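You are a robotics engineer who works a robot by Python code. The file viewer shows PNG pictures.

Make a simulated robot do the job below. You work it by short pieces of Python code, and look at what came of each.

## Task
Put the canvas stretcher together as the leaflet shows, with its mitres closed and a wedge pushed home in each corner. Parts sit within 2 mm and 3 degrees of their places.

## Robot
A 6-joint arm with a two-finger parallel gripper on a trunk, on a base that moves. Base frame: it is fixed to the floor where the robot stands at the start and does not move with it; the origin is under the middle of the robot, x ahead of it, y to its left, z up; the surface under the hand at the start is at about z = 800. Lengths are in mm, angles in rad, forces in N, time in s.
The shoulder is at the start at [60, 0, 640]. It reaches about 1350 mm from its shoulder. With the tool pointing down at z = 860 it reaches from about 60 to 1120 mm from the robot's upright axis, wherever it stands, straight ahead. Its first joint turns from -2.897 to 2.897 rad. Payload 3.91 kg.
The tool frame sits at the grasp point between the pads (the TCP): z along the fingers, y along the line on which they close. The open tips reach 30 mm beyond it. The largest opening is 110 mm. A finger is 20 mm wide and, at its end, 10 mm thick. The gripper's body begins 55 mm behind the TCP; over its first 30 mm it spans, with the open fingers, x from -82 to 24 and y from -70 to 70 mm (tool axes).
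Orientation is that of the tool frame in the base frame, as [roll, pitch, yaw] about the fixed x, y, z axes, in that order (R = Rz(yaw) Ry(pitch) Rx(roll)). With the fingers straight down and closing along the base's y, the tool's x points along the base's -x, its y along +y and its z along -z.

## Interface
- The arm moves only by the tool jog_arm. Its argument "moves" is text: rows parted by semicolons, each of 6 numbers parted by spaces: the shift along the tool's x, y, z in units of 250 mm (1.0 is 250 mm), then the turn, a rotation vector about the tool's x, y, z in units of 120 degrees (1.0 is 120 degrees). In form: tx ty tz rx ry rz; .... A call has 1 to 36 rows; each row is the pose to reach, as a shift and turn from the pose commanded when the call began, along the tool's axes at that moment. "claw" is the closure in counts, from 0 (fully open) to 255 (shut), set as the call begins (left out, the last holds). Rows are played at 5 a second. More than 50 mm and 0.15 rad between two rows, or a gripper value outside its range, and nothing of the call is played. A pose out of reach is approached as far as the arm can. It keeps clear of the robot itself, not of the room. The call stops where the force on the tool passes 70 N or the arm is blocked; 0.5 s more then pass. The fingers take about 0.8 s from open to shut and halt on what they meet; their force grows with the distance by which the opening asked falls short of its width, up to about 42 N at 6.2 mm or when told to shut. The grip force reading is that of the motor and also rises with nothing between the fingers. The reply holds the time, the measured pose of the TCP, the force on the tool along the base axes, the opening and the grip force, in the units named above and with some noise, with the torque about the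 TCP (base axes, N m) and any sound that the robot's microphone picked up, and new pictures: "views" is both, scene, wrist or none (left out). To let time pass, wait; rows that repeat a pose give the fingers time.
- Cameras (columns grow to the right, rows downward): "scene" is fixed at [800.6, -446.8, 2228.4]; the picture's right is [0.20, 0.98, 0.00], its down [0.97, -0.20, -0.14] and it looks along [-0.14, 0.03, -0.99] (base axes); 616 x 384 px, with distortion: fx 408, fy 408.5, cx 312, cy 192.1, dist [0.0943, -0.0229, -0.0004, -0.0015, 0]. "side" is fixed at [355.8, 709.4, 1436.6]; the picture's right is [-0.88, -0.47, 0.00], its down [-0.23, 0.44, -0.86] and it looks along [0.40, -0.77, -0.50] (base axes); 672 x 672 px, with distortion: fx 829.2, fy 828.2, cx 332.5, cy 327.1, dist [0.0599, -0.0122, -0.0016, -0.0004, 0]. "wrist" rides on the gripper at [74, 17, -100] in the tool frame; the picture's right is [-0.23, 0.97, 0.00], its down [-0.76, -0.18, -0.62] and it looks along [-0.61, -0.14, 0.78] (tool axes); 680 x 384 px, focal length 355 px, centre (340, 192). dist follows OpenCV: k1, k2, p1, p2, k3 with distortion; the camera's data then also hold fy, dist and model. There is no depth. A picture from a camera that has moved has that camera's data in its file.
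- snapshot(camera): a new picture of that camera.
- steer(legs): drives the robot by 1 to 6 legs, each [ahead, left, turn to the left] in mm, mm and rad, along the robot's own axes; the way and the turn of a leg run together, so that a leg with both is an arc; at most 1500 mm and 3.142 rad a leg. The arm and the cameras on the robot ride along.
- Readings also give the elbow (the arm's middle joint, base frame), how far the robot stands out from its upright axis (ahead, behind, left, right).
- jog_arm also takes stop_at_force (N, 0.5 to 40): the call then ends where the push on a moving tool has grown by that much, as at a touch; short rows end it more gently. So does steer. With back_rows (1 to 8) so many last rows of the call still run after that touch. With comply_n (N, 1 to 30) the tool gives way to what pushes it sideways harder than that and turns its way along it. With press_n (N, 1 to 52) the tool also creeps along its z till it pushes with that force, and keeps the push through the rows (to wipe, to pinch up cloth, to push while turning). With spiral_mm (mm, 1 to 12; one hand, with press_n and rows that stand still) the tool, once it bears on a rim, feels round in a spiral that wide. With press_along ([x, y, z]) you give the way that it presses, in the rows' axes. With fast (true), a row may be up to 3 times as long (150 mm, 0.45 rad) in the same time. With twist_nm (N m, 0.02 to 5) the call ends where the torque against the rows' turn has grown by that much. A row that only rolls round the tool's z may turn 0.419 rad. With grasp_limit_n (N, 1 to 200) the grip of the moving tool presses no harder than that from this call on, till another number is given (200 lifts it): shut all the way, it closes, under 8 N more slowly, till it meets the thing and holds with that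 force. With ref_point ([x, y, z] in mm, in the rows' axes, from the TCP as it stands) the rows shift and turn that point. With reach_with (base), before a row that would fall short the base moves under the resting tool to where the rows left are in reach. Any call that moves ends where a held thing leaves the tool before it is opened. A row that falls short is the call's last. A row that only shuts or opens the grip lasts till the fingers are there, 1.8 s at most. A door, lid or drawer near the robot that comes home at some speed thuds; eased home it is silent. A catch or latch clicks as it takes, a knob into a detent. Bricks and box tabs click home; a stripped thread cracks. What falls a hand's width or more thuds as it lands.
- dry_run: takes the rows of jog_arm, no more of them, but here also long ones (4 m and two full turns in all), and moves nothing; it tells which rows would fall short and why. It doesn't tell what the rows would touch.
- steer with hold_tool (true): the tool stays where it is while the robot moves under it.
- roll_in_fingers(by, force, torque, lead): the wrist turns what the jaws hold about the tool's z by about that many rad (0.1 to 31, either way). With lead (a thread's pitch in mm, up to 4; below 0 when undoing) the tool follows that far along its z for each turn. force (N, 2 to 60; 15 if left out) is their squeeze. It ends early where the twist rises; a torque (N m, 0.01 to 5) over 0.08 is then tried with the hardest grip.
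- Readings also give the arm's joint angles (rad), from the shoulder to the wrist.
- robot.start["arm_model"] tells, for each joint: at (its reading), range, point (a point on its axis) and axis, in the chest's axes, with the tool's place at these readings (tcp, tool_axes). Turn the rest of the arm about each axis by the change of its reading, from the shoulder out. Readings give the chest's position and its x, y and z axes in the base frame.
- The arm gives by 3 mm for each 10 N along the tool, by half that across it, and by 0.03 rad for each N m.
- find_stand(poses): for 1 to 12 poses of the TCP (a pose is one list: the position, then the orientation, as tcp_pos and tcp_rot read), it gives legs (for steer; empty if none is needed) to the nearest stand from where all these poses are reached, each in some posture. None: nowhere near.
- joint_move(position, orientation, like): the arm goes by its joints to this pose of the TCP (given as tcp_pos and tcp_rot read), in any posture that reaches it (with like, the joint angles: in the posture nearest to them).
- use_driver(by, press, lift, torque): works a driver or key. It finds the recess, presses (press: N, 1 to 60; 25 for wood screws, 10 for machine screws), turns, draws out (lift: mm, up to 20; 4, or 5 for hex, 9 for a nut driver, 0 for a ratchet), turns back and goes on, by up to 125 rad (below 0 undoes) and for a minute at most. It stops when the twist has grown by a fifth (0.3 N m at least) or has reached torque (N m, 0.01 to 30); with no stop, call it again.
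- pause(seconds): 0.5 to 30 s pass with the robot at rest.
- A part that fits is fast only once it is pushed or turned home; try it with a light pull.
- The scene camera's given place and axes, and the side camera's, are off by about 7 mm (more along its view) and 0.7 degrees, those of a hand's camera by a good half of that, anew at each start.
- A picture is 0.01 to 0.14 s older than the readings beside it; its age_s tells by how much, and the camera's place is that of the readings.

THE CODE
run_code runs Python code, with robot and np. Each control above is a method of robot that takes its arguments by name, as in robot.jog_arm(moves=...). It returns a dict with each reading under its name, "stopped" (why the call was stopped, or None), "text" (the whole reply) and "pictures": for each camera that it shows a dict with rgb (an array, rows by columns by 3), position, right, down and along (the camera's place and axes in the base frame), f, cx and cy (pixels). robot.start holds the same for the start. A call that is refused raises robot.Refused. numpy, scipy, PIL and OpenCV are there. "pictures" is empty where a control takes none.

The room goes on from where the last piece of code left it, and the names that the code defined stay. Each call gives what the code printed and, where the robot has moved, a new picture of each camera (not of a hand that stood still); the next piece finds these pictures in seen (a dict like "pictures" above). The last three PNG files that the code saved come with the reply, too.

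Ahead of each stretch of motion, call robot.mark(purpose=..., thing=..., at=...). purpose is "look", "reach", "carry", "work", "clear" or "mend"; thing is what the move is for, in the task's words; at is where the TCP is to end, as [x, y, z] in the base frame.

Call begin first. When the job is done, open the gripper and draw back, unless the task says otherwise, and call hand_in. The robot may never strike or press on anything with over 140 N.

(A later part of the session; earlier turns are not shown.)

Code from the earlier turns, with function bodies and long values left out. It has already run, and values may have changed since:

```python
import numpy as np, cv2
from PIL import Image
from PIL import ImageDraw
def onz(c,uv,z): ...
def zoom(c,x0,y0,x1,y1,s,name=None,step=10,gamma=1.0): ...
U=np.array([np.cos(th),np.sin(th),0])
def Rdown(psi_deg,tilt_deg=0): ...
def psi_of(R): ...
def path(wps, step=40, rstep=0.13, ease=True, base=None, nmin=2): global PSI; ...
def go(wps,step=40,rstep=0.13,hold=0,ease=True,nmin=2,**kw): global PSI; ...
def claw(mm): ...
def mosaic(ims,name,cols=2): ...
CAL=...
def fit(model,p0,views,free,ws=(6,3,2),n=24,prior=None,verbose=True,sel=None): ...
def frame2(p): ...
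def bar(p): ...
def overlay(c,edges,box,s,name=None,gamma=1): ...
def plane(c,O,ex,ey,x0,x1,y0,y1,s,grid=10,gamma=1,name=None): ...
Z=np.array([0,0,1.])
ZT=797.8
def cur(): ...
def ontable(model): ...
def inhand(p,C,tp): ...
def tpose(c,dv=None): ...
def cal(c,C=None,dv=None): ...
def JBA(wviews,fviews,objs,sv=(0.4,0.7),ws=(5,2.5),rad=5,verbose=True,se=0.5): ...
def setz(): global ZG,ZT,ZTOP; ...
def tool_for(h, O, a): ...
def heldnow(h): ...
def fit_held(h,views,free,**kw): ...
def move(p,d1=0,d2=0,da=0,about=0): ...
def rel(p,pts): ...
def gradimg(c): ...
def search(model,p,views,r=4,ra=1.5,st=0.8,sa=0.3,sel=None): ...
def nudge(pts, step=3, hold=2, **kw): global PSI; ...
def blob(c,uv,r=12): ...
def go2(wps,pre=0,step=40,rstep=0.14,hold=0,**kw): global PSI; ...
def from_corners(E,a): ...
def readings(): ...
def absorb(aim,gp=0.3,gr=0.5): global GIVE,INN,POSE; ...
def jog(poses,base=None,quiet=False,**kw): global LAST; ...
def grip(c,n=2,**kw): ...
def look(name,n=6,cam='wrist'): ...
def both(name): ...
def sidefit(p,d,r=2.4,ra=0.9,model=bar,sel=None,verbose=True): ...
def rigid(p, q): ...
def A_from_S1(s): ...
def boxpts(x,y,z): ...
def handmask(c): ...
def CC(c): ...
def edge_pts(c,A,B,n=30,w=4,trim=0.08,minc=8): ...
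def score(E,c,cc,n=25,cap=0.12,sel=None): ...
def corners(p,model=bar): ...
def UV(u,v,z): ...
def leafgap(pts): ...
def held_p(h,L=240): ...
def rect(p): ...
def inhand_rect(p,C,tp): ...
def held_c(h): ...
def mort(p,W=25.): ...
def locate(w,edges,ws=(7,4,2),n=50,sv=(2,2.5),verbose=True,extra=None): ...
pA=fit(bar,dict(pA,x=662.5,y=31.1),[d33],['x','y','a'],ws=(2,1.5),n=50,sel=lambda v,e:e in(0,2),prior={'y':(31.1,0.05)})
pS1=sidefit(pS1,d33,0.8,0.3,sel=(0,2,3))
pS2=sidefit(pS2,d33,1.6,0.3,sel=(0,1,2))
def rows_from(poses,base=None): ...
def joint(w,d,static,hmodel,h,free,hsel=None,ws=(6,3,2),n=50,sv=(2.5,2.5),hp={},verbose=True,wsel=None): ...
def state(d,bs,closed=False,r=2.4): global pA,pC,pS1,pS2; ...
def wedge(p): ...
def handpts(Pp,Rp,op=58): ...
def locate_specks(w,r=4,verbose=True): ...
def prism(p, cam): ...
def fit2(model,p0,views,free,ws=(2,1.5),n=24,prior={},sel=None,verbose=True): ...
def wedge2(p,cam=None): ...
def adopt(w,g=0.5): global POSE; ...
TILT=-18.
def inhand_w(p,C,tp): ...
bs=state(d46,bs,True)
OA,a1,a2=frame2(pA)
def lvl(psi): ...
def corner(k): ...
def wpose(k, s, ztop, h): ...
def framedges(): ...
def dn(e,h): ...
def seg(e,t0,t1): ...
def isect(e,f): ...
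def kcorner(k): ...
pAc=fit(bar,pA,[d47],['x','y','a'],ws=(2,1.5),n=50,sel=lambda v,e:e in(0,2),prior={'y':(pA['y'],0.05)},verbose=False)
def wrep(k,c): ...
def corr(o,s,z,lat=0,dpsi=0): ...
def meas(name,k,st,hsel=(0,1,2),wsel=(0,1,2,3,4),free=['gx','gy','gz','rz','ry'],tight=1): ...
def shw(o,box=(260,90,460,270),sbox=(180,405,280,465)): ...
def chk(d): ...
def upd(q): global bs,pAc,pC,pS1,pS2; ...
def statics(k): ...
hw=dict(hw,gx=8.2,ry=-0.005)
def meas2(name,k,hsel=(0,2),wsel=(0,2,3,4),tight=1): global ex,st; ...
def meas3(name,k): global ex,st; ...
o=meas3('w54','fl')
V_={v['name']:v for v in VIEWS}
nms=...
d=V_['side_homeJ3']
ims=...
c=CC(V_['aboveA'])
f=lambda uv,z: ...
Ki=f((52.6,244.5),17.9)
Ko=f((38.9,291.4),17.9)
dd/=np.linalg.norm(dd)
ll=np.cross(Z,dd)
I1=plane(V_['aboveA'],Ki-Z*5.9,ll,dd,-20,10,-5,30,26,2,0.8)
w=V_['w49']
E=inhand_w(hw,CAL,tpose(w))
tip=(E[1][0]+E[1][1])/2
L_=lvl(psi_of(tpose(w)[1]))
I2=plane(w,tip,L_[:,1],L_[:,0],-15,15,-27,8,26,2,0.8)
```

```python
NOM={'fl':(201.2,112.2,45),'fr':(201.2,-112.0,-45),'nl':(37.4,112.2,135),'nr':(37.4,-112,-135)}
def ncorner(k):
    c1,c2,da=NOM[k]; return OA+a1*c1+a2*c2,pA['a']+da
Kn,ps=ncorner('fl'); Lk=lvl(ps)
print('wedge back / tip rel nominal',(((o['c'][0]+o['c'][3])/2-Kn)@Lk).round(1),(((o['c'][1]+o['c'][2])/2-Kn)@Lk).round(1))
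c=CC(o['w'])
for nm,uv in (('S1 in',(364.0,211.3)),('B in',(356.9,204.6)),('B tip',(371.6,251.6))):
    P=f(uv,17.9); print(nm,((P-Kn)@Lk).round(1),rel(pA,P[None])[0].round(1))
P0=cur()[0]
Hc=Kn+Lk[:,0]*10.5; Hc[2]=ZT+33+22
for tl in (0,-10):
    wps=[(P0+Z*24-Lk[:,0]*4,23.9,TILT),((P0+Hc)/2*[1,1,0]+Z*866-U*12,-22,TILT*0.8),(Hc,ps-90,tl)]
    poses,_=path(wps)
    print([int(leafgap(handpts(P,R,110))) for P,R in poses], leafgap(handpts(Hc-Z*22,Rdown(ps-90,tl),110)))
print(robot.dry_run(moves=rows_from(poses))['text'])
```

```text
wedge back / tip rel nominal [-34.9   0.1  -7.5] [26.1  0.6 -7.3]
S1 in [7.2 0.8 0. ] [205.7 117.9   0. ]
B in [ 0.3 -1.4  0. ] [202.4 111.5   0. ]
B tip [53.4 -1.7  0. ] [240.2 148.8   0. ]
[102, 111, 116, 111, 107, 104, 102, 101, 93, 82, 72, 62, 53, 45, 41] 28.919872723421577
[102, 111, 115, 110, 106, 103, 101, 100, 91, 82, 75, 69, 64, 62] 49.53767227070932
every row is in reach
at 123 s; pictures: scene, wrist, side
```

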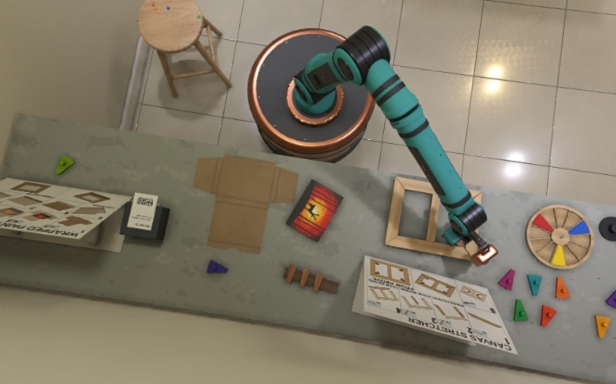

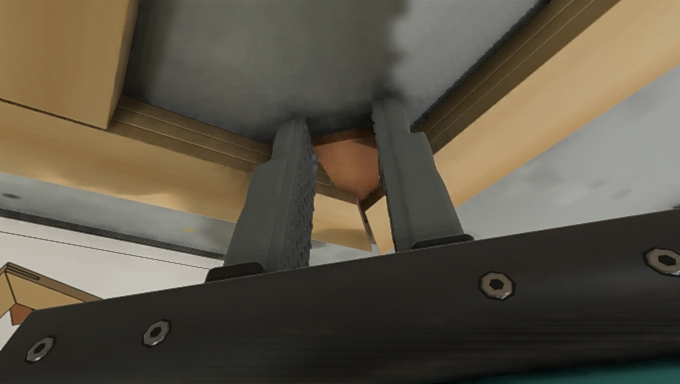

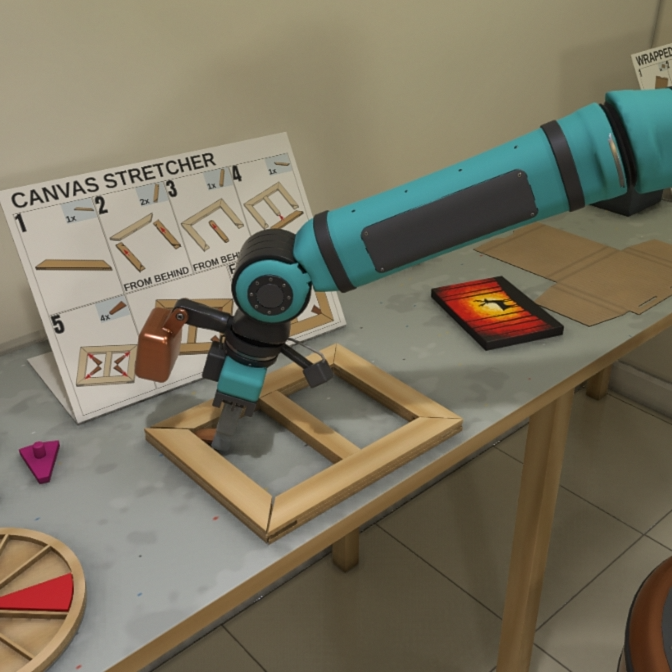

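```python
adopt(o['w'],0.7)
P0,R0=cur()
robot.mark(purpose='clear',thing='first wedge',at=[float(x) for x in P0+Z*22-Lk[:,0]*4])
r=jog([(P0,R0)]*2+[(P0+Z*3-Lk[:,0]*1,R0),(P0+Z*11-Lk[:,0]*3,R0),(P0+Z*22-Lk[:,0]*4,R0)],claw=claw(30))
Hc=Kn+Lk[:,0]*11.5; Hc[2]=ZT+33+22
robot.mark(purpose='reach',thing='first wedge and its corner, to press the wedge home',at=[float(x) for x in Hc-Z*22])
r=go([((P0+Hc)/2*[1,1,0]+Z*864-U*6,-22,TILT*0.6),(Hc,ps-90,0)],claw=0,hold=1)
w55,d55=both('w55')
q=chk(d55)
overlay(w55,framedges(),(0,0,680,384),2.8,'a.png')
```

```text
t 124.7 P [847.9  43.3 854.3] uv [781.9 330.7] psi 24.00 z-axis [0.2802, 0.1265] F [-0.8, 0.3, 0.1] T [-0.03, 0.0, 0.0] op 30.5 gf 0.0 stop None
   reading-aim [ 0.4  0.9 -0.8]
t 128.0 P [900.9  65.8 854.2] uv [824.1 370. ] psi -66.48 z-axis [0.0024, 0.0] F [1.0, 0.2, -0.5] T [0.0, -0.02, 0.04] op 109.8 gf 0.0 stop None
   reading-aim [-1.4 -2.3 -0. ]
A [-1.2 -0.4] was [-1.2 -0.4] | B [242.4 239.8] was [240.5 239.8] | S1 [150.6 157.2] was [150.6 157.2] | S2 [-151.3 -149.7] was [-151.3 -149.7] | C [-13.9 -14.3] was [-13.9 -14.3] |
at 128 s; pictures: scene, wrist, side, a.png
```

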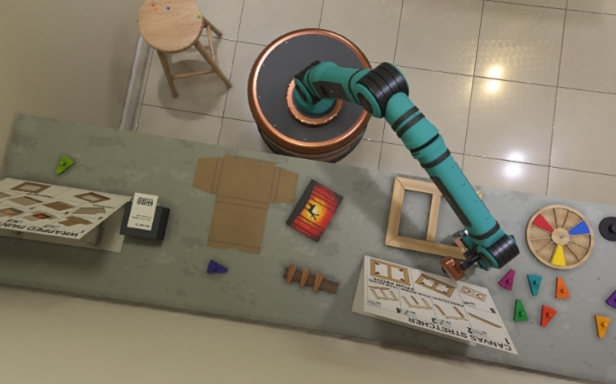

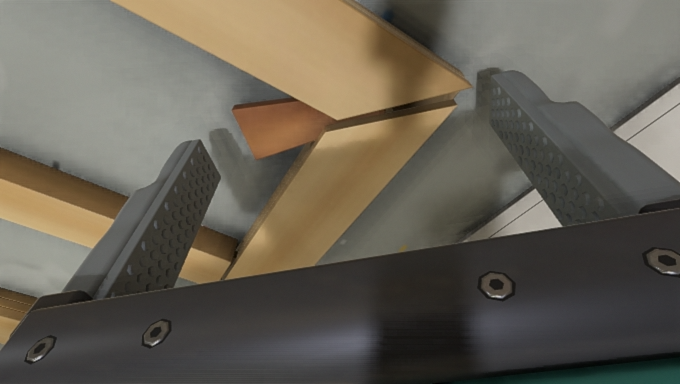

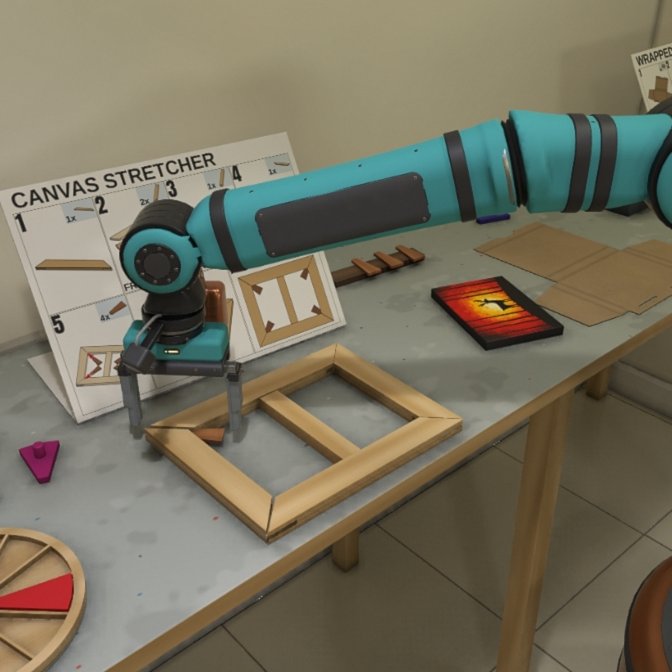

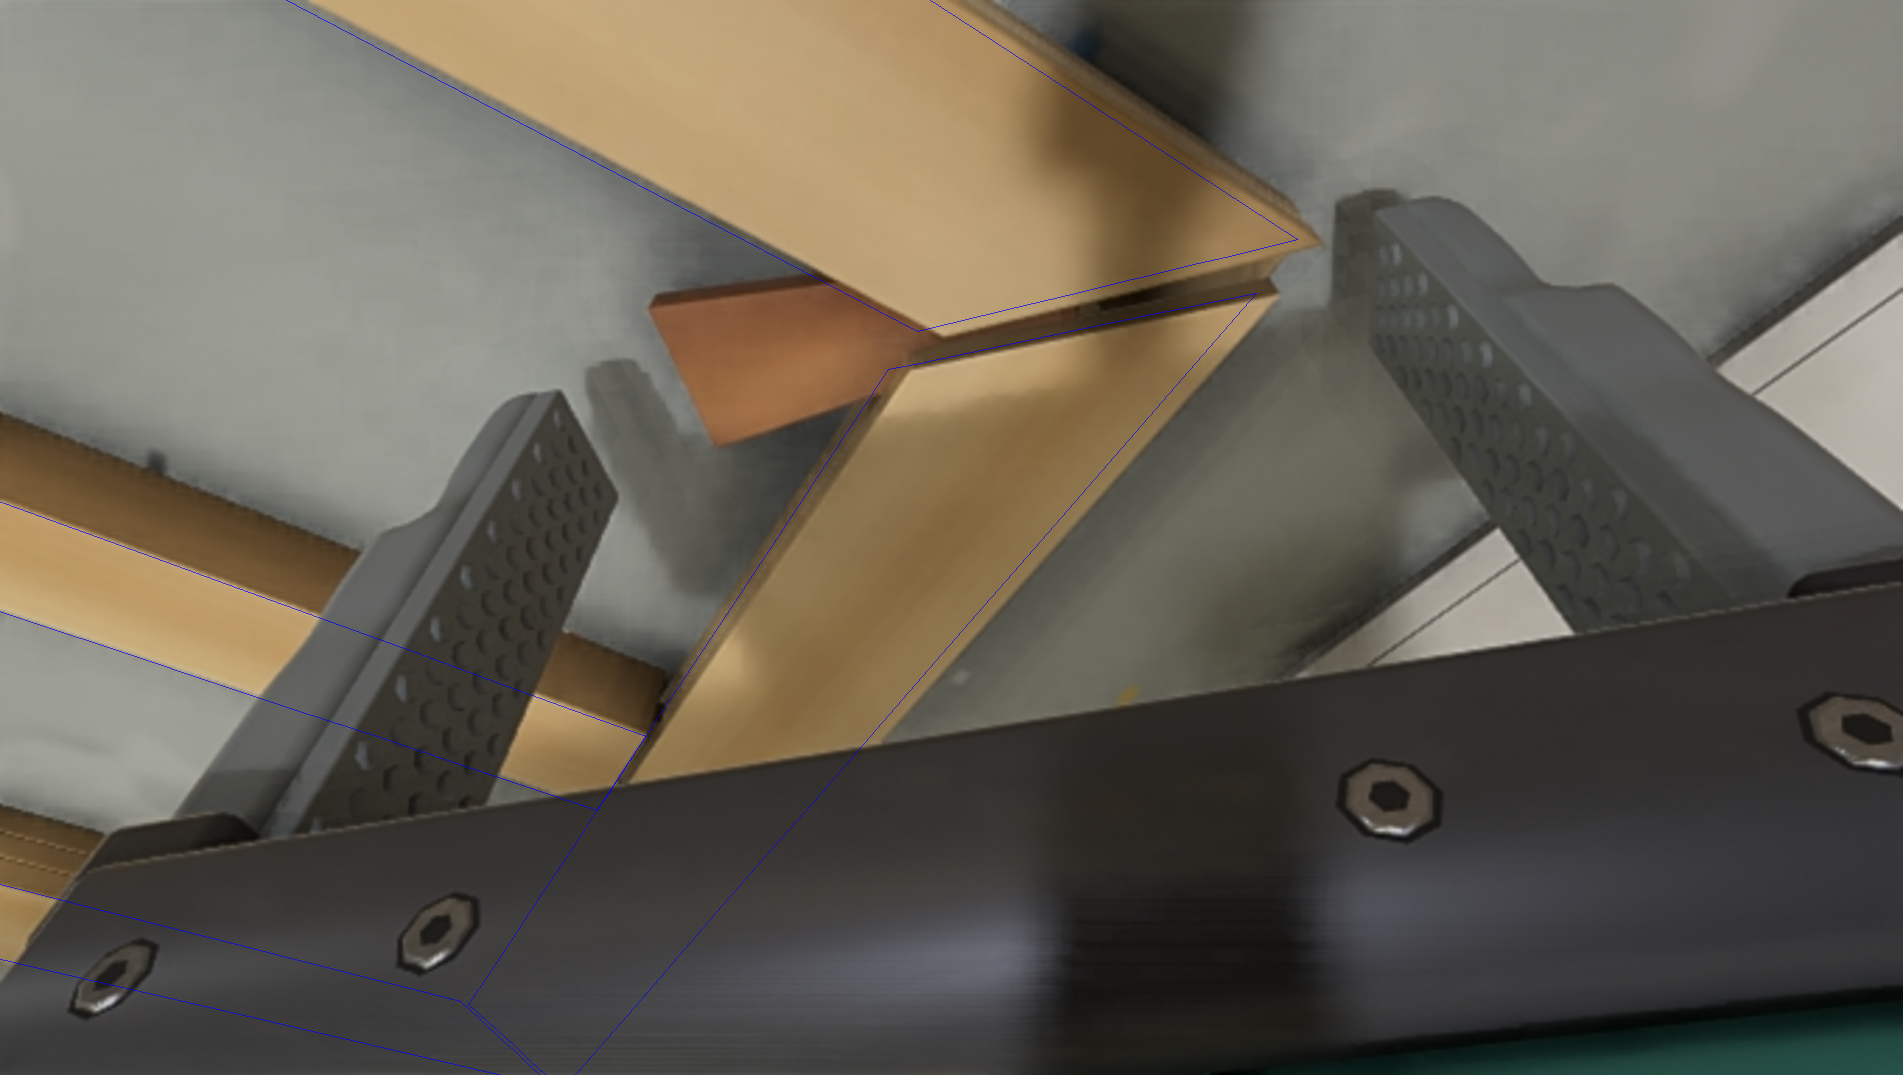

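```python
upd(q); st,ex=statics('fl')
locate(w55,st,ws=(10,5,2))
def refine(w,k,d=None,vb=False):
    global bs,pAc,pS1,pS2
    Lb='bs' if k[0]=='f' else 'pAc'; Sb='pS1' if k[1]=='l' else 'pS2'; K,_=kcorner(k)
    for n in (Lb,Sb):
        p=globals()[n]; E=bar(p); mi=1 if np.linalg.norm(E[1][1]-K)<np.linalg.norm(E[3][0]-K) else 3
        def m(x): return bar(move(p,0,x['t']))
        x=fit(m,{'t':0.},[w],['t'],ws=(6,3,1.5),n=30,sel=lambda v,e:e==mi,verbose=vb); globals()[n]=move(p,0,x['t'])
refine(w55,'fl',vb=True)
Kn,ps=ncorner('fl'); Lk=lvl(ps)
def wedge3(p):
    E=wedge(p); return [seg(E[0],0,0.4),seg(E[2],0.6,1),E[3]]
def wfit(k,w,dep=19,off=(0,0)):
    K,ps=kcorner(k); O=K-lvl(ps)@[61-dep+off[0],off[1],0]
    p=dict(x=O[0],y=O[1],z=ZT+10.6,a=ps,L=61,W=26,T=12)
    return fit(wedge3,p,[w],['x','y','a'],ws=(8,4,2),n=30)
pw=wfit('fl',w55,19,(0,2))
overlay(w55,framedges()+wedge(pw),(200,40,520,200),6,'a.png')
def crep(k,pw=None):
    Kn,ps=ncorner(k); L=lvl(ps)
    for n,p in (('long',bs if k[0]=='f' else pAc),('short',pS1 if k[1]=='l' else pS2)):
        c=corners(p); c=c[np.argsort(np.linalg.norm(c-Kn,axis=1))[:2]]; print(n,'inner,tip (along,lat):',((c-Kn)@L)[:,:2].round(1).tolist())
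    if pw: O,e1,_=frame2(pw); print('wedge back,tip',((np.array([O,O+e1*61])-Kn)@L)[:,:2].round(1).tolist())
crep('fl',pw)
P,R=tpose(w55); print('tcp',((P-Kn)@Lk).round(1),P[2]-ZT,psi_of(R),'POSE',((cur()[0]-Kn)@Lk).round(1))
for n,p in (('A',pAc),('B',bs),('S1',pS1),('S2',pS2)): print(n,rel(pA,corners(p))[:,:2].round(1).tolist())
```

```text
locate [-1.6 -0.9 -0.2  1.2 -1.4 -0.2] [(0, 18, -0.0), (1, 24, 0.02), (2, 7, 0.13), (3, 25, 0.03), (4, 12, 0.03), (5, 20, 0.0)]
{'t': 0.02}
   [(0, 3, 30, 0.01)]
{'t': 2.53}
   [(0, 1, 30, -0.01)]
{'x': 858.69, 'y': 47.32, 'z': 809.83, 'a': 24.82, 'L': 61.0, 'W': 26.0, 'T': 12.0}
   [(0, 0, 30, -0.11), (0, 1, 30, -0.11), (0, 2, 30, -0.05)]
long inner,tip (along,lat): [[1.2, -2.8], [55.0, -3.3]]
short inner,tip (along,lat): [[7.3, 1.3], [61.0, 2.7]]
wedge back,tip [[-35.2, -0.5], [25.8, 0.8]]
tcp [ 9.  -0.6 36.9] 54.803182631604045 -66.49672008655116 POSE [10.9 -0.5 37.1]
A [[-1.2, -150.3], [-0.4, 149.7], [37.5, 111.6], [36.9, -112.4]]
B [[242.4, 148.8], [239.8, -151.2], [202.1, -112.9], [204.1, 111.1]]
S1 [[2.5, 150.7], [242.4, 157.3], [205.5, 118.2], [41.5, 113.7]]
S2 [[237.3, -151.3], [-2.7, -149.7], [35.6, -112.0], [199.6, -113.1]]
at 128 s; pictures: a.png
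```

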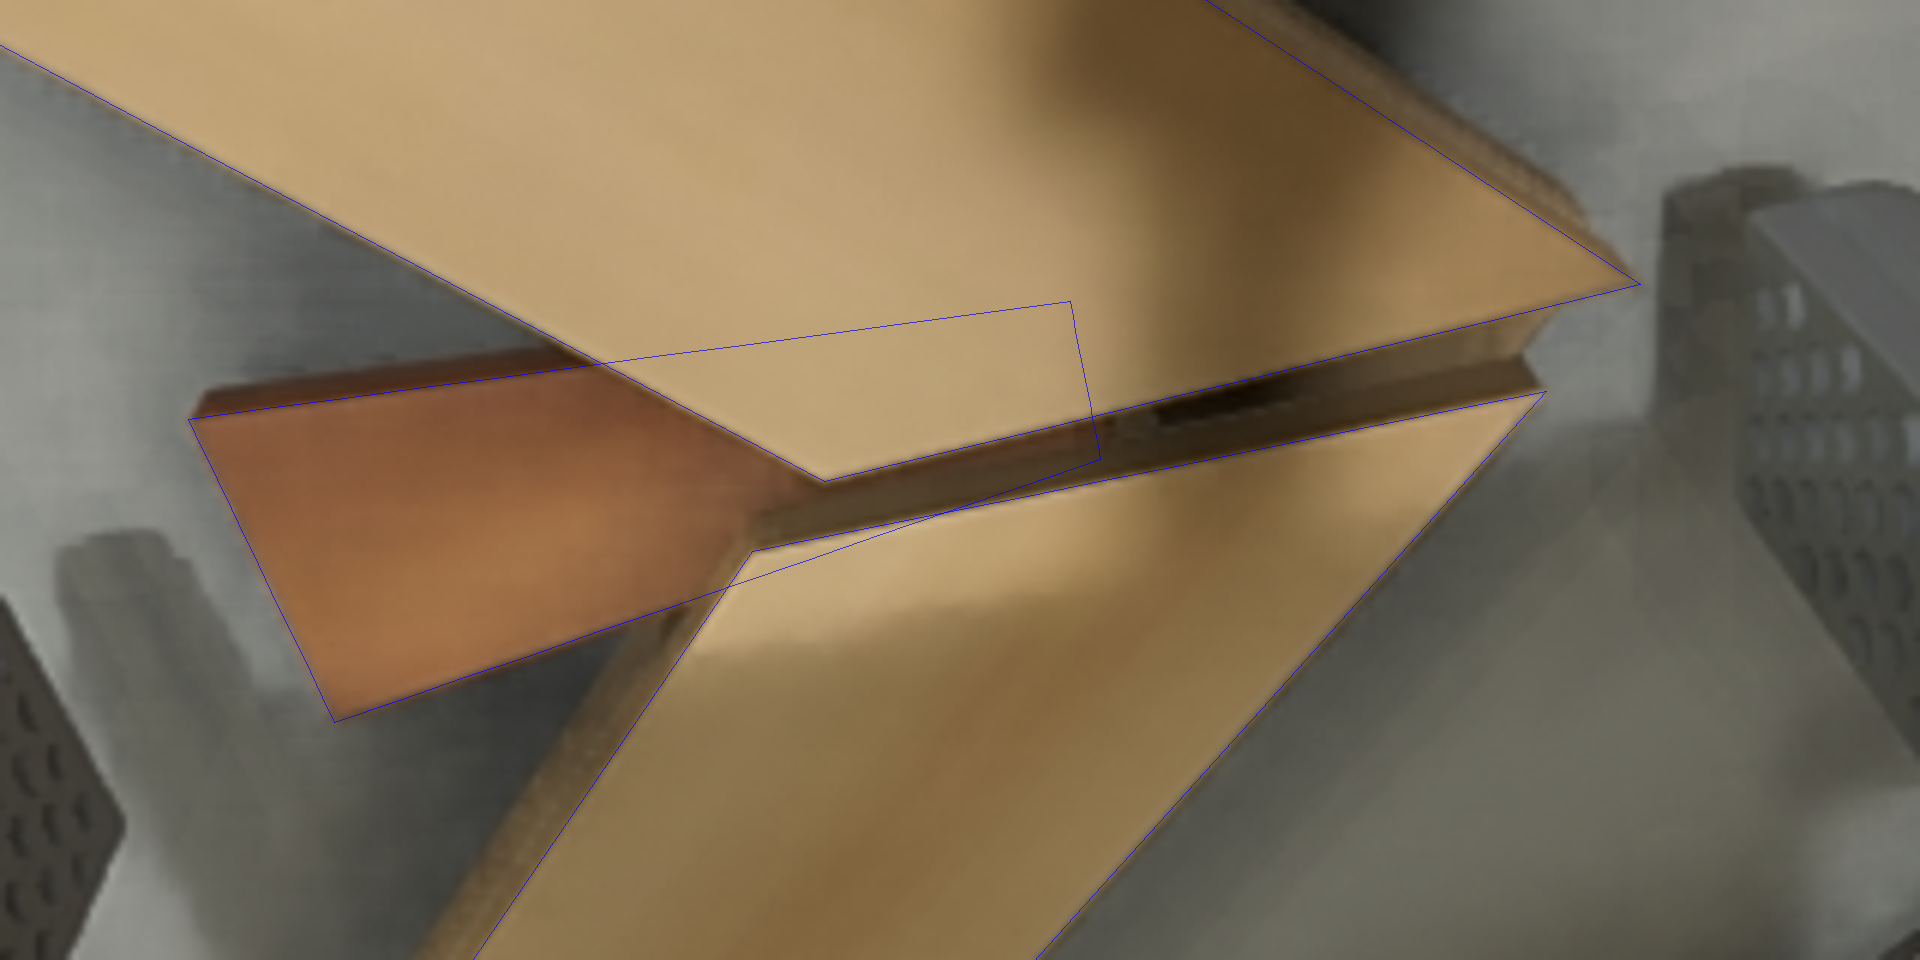

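```python
adopt(w55,0.6)
P,R=tpose(w55)
D=Lk@[2.8,1.8,0]; D[2]=ZT+33.2-P[2]
r=nudge([(D*[1,1,0.25],1.4),(D*[1,1,0.85],1.4),(D,1.4)],step=8,hold=1)
w56=look('w56'); locate(w56,st,ws=(8,4,2)); P,R=tpose(w56); print('tcp',((P-Kn)@Lk).round(1),P[2]-ZT,psi_of(R))
overlay(w56,framedges()+wedge(pw),(0,0,680,384),2.5,'a.png')
```

```text
t 129.3 P [902.1  67.7 832.9] uv [824.5 372.2] psi -65.11 z-axis [0.0034, -0.0001] F [0.1, 0.1, -0.3] T [0.01, -0.03, 0.0] op 109.8 gf 0.1 stop None
   reading-aim [ 1.2 -1.2  1.4]
locate [-0.   0.7  0.5 -0.2  0.6 -0.3] [(0, 12, -0.01), (1, 16, 0.04), (2, 12, -0.14), (3, 28, -0.01), (4, 7, 0.05), (5, 9, 0.07)]
tcp [13.   1.5 16.3] 34.201547289621544 -65.12577342754491
at 129 s; pictures: scene, wrist, side, a.png
```

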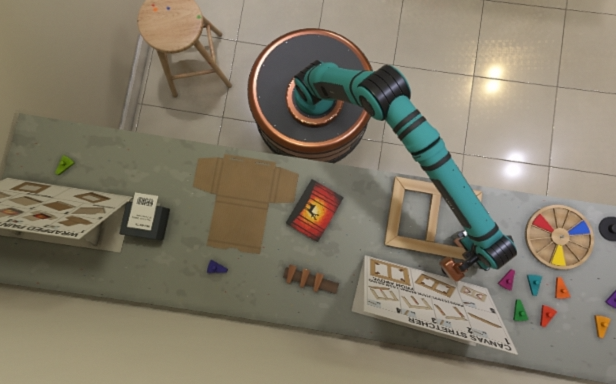

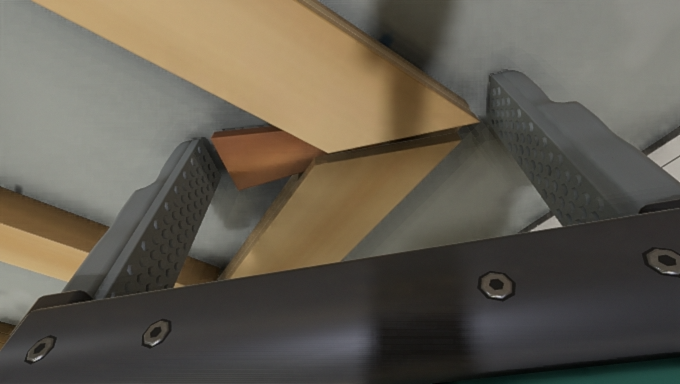

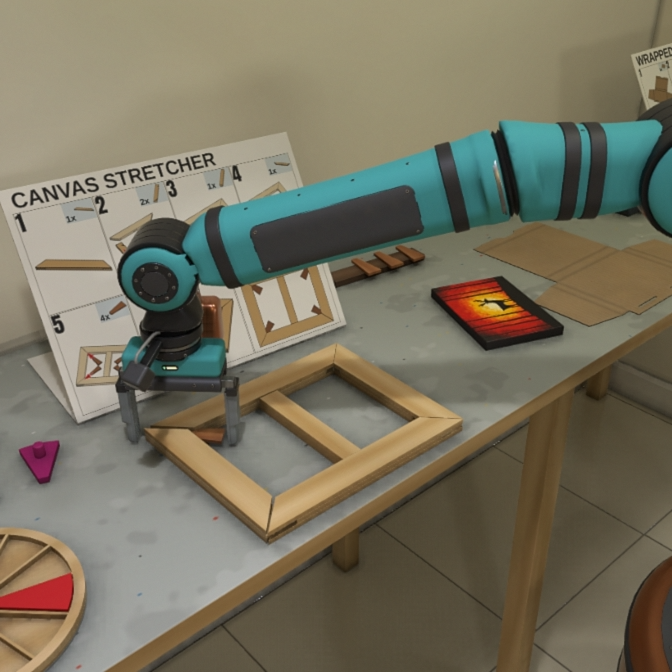

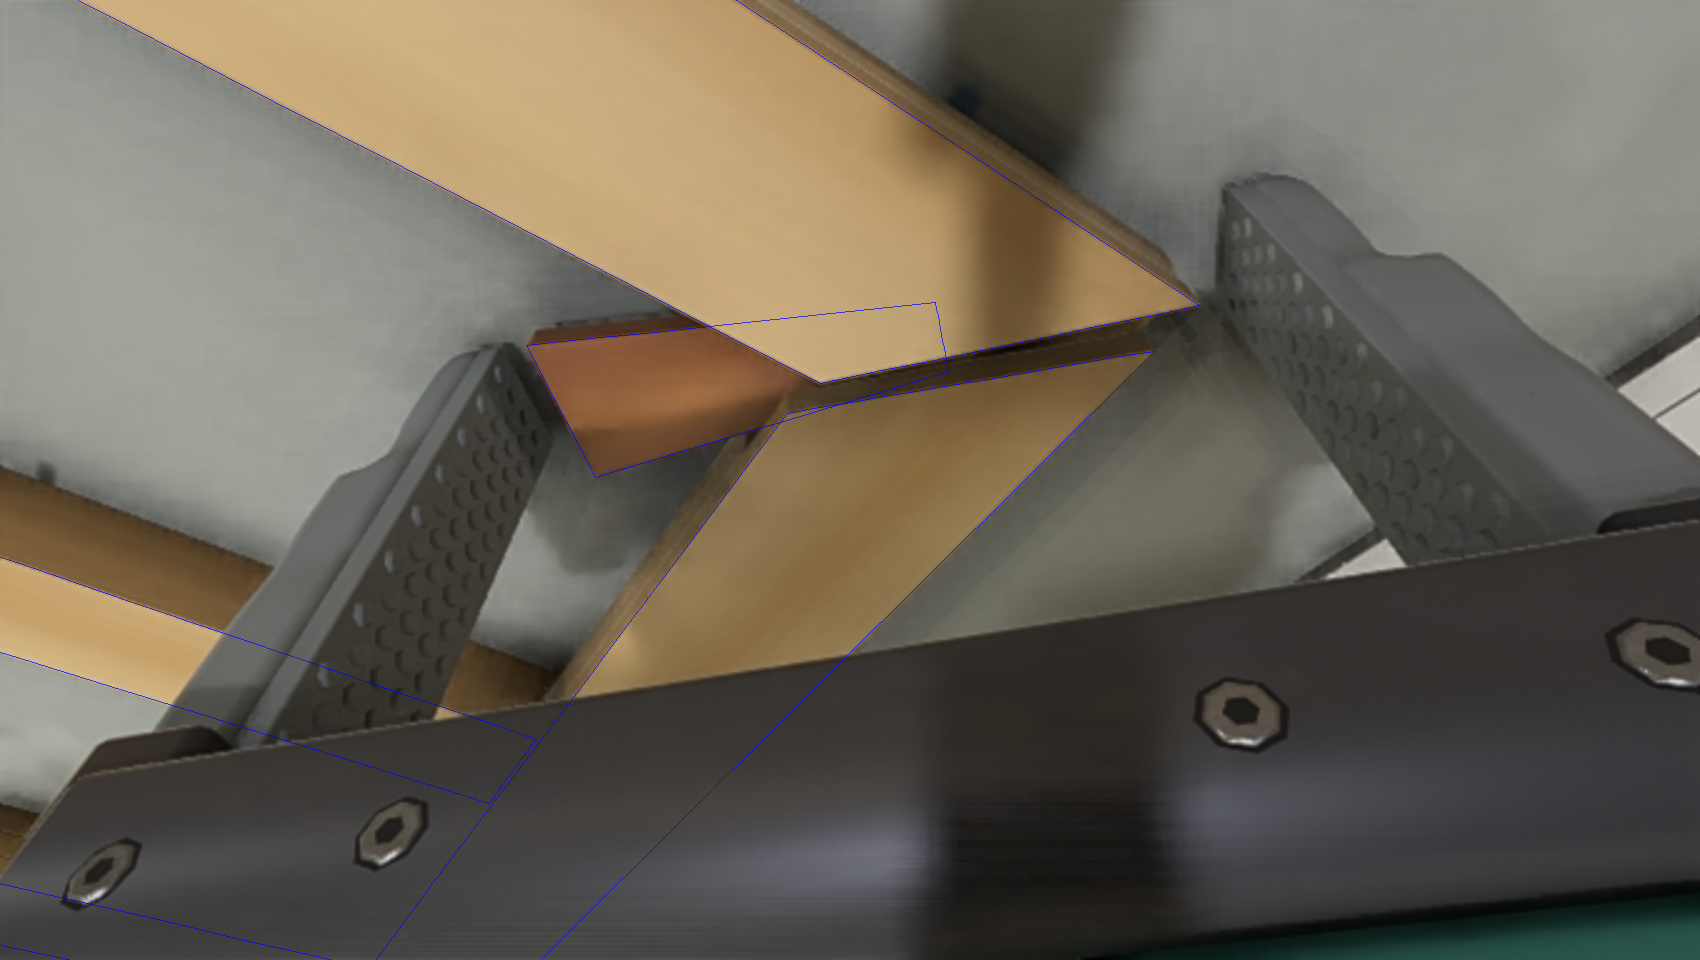

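```python
adopt(w56,0.7)
robot.mark(purpose='work',thing='press the first wedge home',at=[float(x) for x in cur()[0]])
r=grip(255,3,grasp_limit_n=7); print(r['text'])
def cmeas(name,k,dep=21,dside=True):
    global st,ex,pw
    w,d=both(name)
    if dside: upd(chk(d))
    st,ex=statics(k); locate(w,st,ws=(8,4,2)); refine(w,k); pw=wfit(k,w,dep); crep(k,pw)
    Kn,ps=ncorner(k); P,R=tpose(w); print('tcp',((P-Kn)@lvl(ps)).round(1),round(P[2]-ZT,1),round(psi_of(R),2))
    for n,p in (('A',pAc),('B',bs),('S1',pS1),('S2',pS2)): print(n,rel(pA,corners(p))[:,:2].round(1).tolist())
    overlay(w,framedges()+wedge(pw),(190,50,520,230),5.5,'a.png'); return w,d
w57,d57=cmeas('w57','fl')
```

```text
t 134.8 P [902.4  68.3 833.2] uv [824.7 372.8] psi -65.15 z-axis [0.0024, -0.0015] F [0.4, -0.1, 1.6] T [0.04, -0.05, -0.04] op 92.8 gf 7.4 stop None
   > mean force: [0.56, 0.32, 1.39]
   reading-aim [ 1.2  0.3 -0.2]
time_s: 134.8
tcp_pos: [903.1, 68.3, 834.2]
tcp_rot: [-3.141, 0.004, 2.004]
wrist_force: [0.4, -0.1, 1.6]
mean force: [0.56, 0.32, 1.39]
wrist_torque: [0.04, -0.05, -0.04]
opening: 92.8
grip_force: 7.4
joint angles: [-0.457, 0.459, 0.0, 1.393, -0.003, 1.285, 1.592]
elbow: [413.7, -166.2, 1149.0]
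joints allow a turn about the tool's z of: [1.396, -4.538]
robot x, y, heading: [79.7, -301.3, -0.006]
stands out: [904.0, 305.0, 471.0, 305.0]
chest position: [143.1, -300.7, 639.4]
chest axes: [[1.0, -0.0041, -0.0046], [0.004, 1.0, -0.0018], [0.0046, 0.0018, 1.0]]
A [-1.2 -0.5] was [-1.2 -0.4] | B [242.4 239.8] was [242.4 239.8] | S1 [150.  156.5] was [150.7 157.3] | S2 [-151.3 -149.7] was [-151.3 -149.7] | C [-13.9 -14.3] was [-13.9 -14.3] | 
locate [-0.2  0.2 -0.5 -1.7  1.  -1.3] [(0, 11, -0.05), (1, 16, 0.07), (2, 11, -0.13), (3, 29, -0.06), (4, 10, 0.04), (5, 12, 0.1)]
{'x': 859.31, 'y': 47.86, 'z': 809.83, 'a': 25.58, 'L': 61.0, 'W': 26.0, 'T': 12.0}
   [(0, 0, 30, 0.01), (0, 1, 25, -0.01)]
long inner,tip (along,lat): [[1.3, -2.8], [55.0, -3.3]]
short inner,tip (along,lat): [[5.9, 1.5], [59.7, 2.9]]
wedge back,tip [[-34.4, -0.3], [26.5, 1.9]]
tcp [13.1  1.5 16. ] 33.9 -65.22
A [[-1.2, -150.3], [-0.5, 149.7], [37.4, 111.6], [36.9, -112.4]]
B [[242.4, 148.8], [239.8, -151.2], [202.1, -112.8], [204.1, 111.1]]
S1 [[1.4, 150.0], [241.3, 156.4], [204.4, 117.4], [40.4, 113.0]]
S2 [[237.3, -151.3], [-2.7, -149.7], [35.6, -112.0], [199.6, -113.1]]
at 137 s; pictures: scene, wrist, side, a.png
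```

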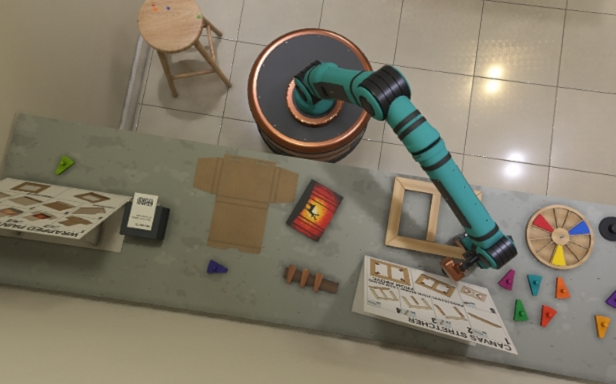

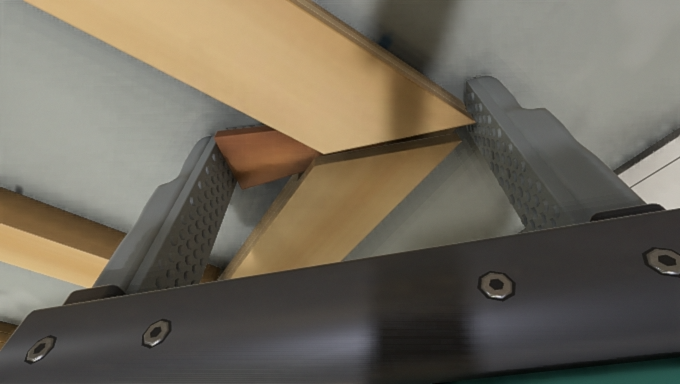

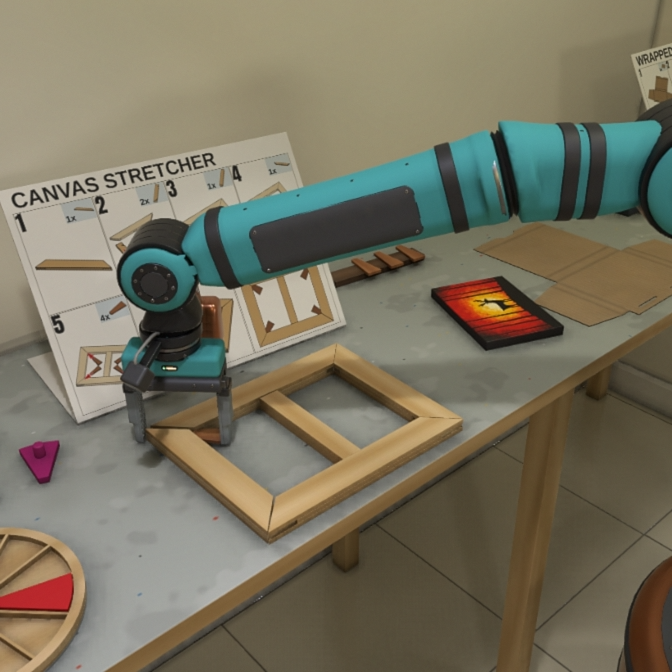

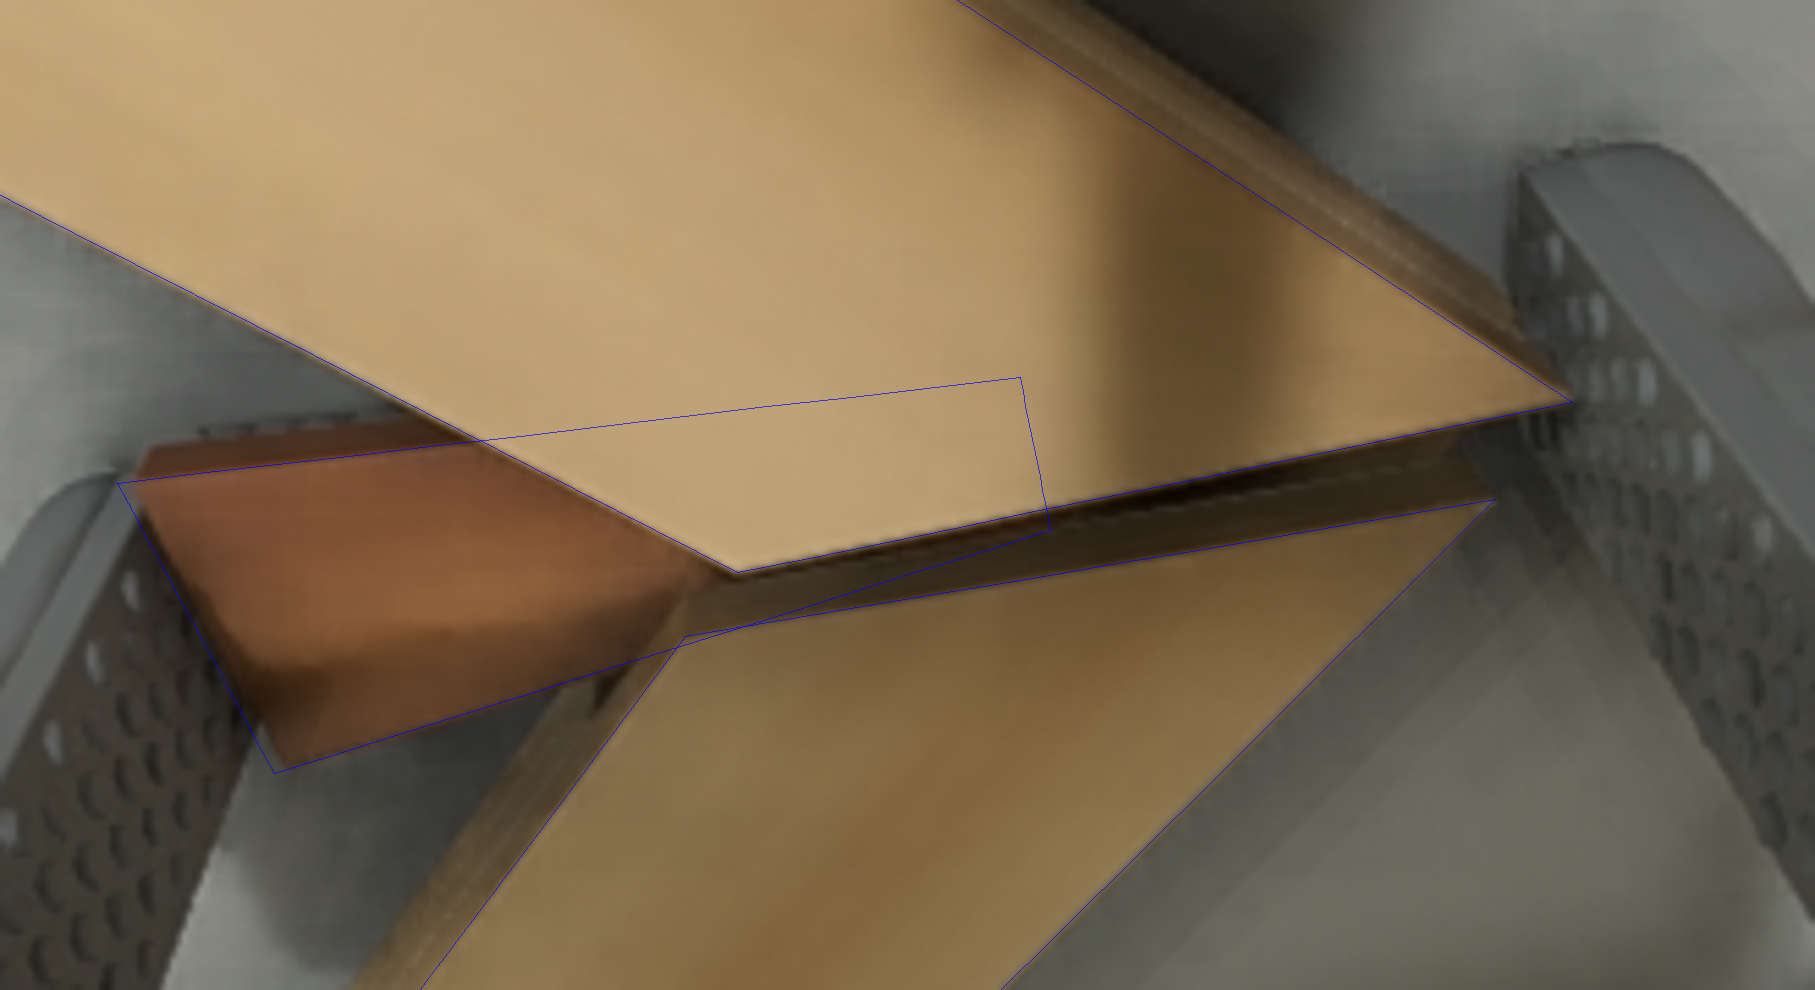

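```python
adopt(w57,0.7)
robot.mark(purpose='mend',thing='close the far left mitre again',at=[float(x) for x in cur()[0]+Lk@[-7,-2.2,0]])
r=nudge([(Lk@[-4.6,-4.2,0.2],-1.65)],step=1.6,hold=2,claw=255,grasp_limit_n=15)
w58,d58=cmeas('w58','fl',21.6)
```

```text
t 138.4 P [900.2  62.6 832.9] uv [824.5 366.8] psi -66.91 z-axis [0.0009, -0.0013] F [0.4, 0.2, -0.4] T [0.02, 0.04, -0.06] op 92.3 gf 11.9 stop None
   > mean force: [-0.18, 0.07, -0.59]
   reading-aim [ 1.5 -0.4 -0.5]
A [-1.2 -0.5] was [-1.2 -0.5] | B [242.5 239.8] was [242.4 239.8] | S1 [150.  149.6] was [150.  156.4] | S2 [-151.3 -149.7] was [-151.3 -149.7] | C [-13.9 -14.3] was [-13.9 -14.3] | 
locate [-0.   0.3  0.4  0.6  0.5 -1.5] [(0, 13, 0.04), (1, 16, 0.1), (2, 12, -0.11), (3, 29, -0.03), (4, 10, 0.07), (5, 13, 0.08)]
{'x': 856.84, 'y': 43.66, 'z': 809.83, 'a': 23.78, 'L': 61.0, 'W': 26.0, 'T': 12.0}
   [(0, 0, 30, 0.03), (0, 1, 25, 0.0)]
long inner,tip (along,lat): [[1.8, -2.4], [55.6, -2.9]]
short inner,tip (along,lat): [[2.5, -3.3], [56.2, -3.4]]
wedge back,tip [[-38.4, -3.2], [22.6, -2.9]]
tcp [ 9.  -2.7 16.2] 34.1 -66.99
A [[-1.2, -150.3], [-0.5, 149.7], [37.4, 111.6], [36.9, -112.4]]
B [[242.5, 149.5], [239.8, -150.5], [202.2, -112.2], [204.2, 111.8]]
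S1 [[3.3, 150.0], [243.3, 149.6], [205.3, 111.6], [41.3, 111.9]]
S2 [[237.3, -151.3], [-2.7, -149.7], [35.6, -112.0], [199.6, -113.1]]
at 141 s; pictures: scene, wrist, side, a.png
```

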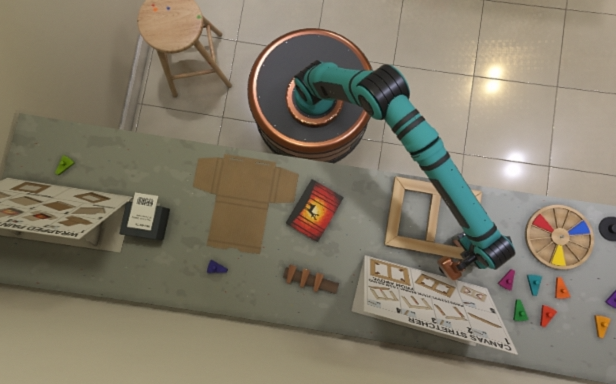

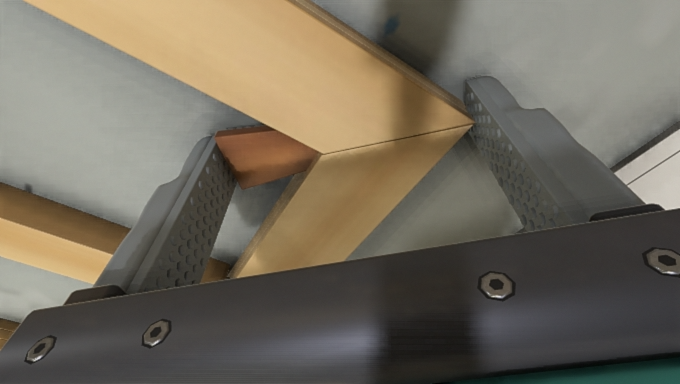

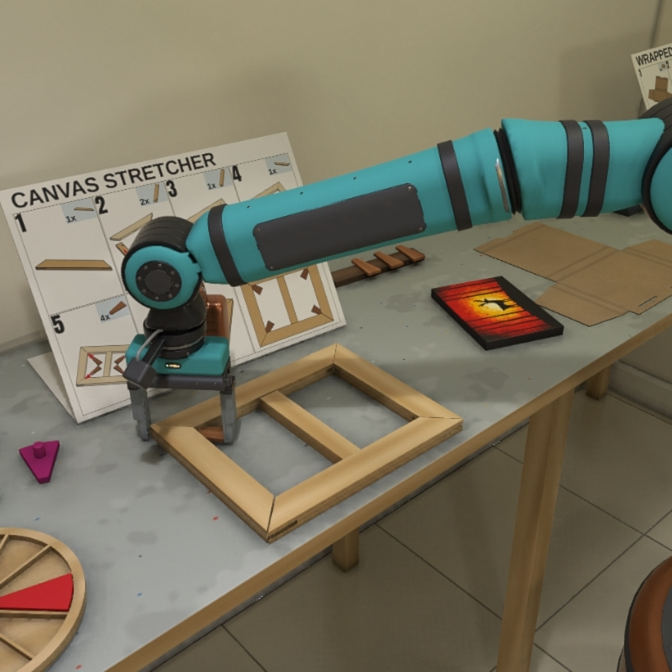

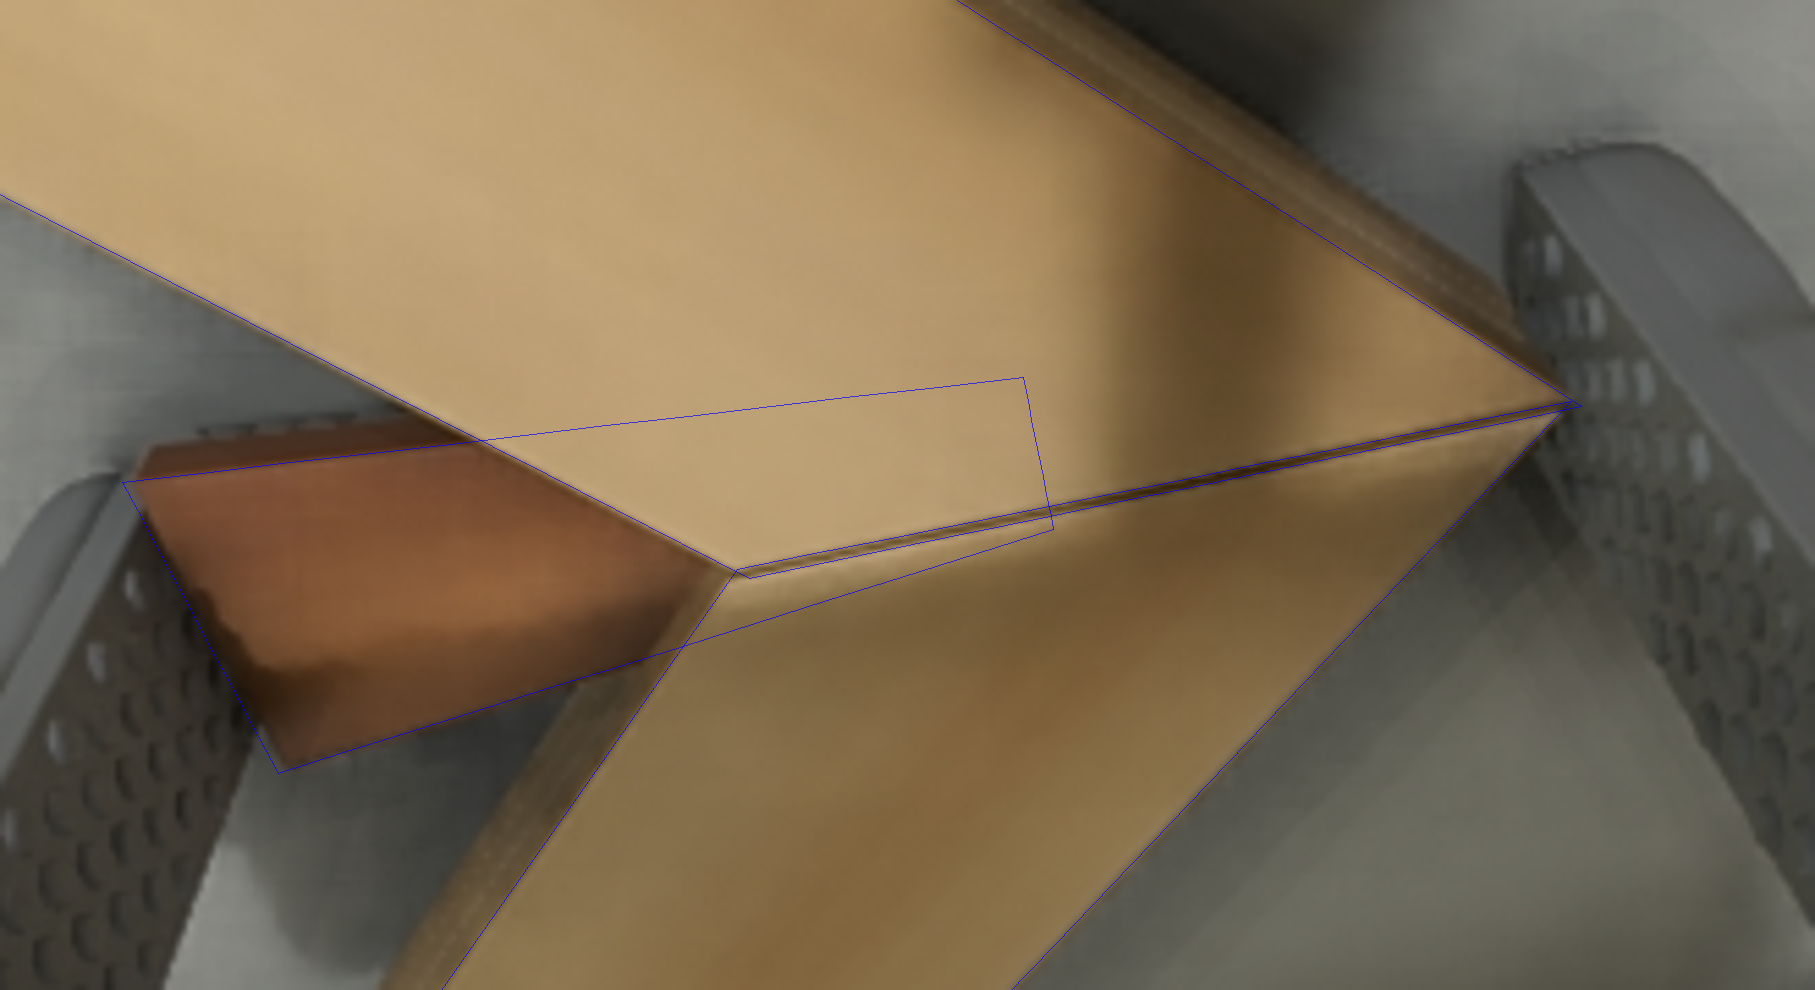

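```python
adopt(w58,0.7)
r=nudge([(-a1*3.6,0)],step=1.3,hold=2)
w59,d59=cmeas('w59','fl',21.6)
def mitres(d,name='b.png'):
    ims=[]
    for (x0,y0) in ((100,-12),(-165,-12),(100,188),(-165,188)):
        ims.append(plane(d,OA,a2,a1,x0,x0+65,y0,y0+65,7,10,0.8))
    mosaic(ims,name,4)
mitres(d59)
```

```text
t 143.7 P [897.3  63.8 833.4] uv [821.3 366.9] psi -67.01 z-axis [-0.0005, -0.0007] F [1.3, -0.3, -0.7] T [0.01, 0.03, -0.05] op 92.3 gf 11.9 stop None
   > mean force: [0.08, 0.31, -0.79]
   reading-aim [ 1.6 -1.2  0.7]
A [-1.2 -0.8] was [-1.2 -0.5] | B [239.7 240.2] was [242.5 239.8] | S1 [149.7 148.8] was [150.  149.6] | S2 [-151.3 -149.9] was [-151.3 -149.7] | C [-13.9 -14.6] was [-13.9 -14.3] | 
locate [ 0.1 -0.3  0.1 -0.9  1.9 -1.2] [(0, 13, 0.01), (1, 17, 0.03), (2, 12, -0.1), (3, 30, -0.02), (4, 10, 0.03), (5, 13, 0.08)]
{'x': 854.19, 'y': 44.08, 'z': 809.83, 'a': 23.72, 'L': 61.0, 'W': 26.0, 'T': 12.0}
   [(0, 0, 30, 0.01), (0, 1, 25, -0.01)]
long inner,tip (along,lat): [[-0.9, -1.7], [52.8, -1.6]]
short inner,tip (along,lat): [[-0.6, -1.1], [53.1, -1.3]]
wedge back,tip [[-40.6, -1.7], [20.4, -1.5]]
tcp [ 6.7 -1.2 16.4] 34.3 -67.08
A [[-1.2, -150.4], [-0.8, 149.6], [37.2, 111.6], [36.9, -112.4]]
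B [[239.7, 148.4], [240.2, -151.6], [202.1, -113.7], [201.8, 110.3]]
S1 [[-0.4, 149.7], [239.6, 148.9], [201.5, 111.0], [37.5, 111.6]]
S2 [[237.3, -151.3], [-2.7, -149.9], [35.6, -112.1], [199.6, -113.1]]
at 146 s; pictures: scene, wrist, side, a.png, b.png
```

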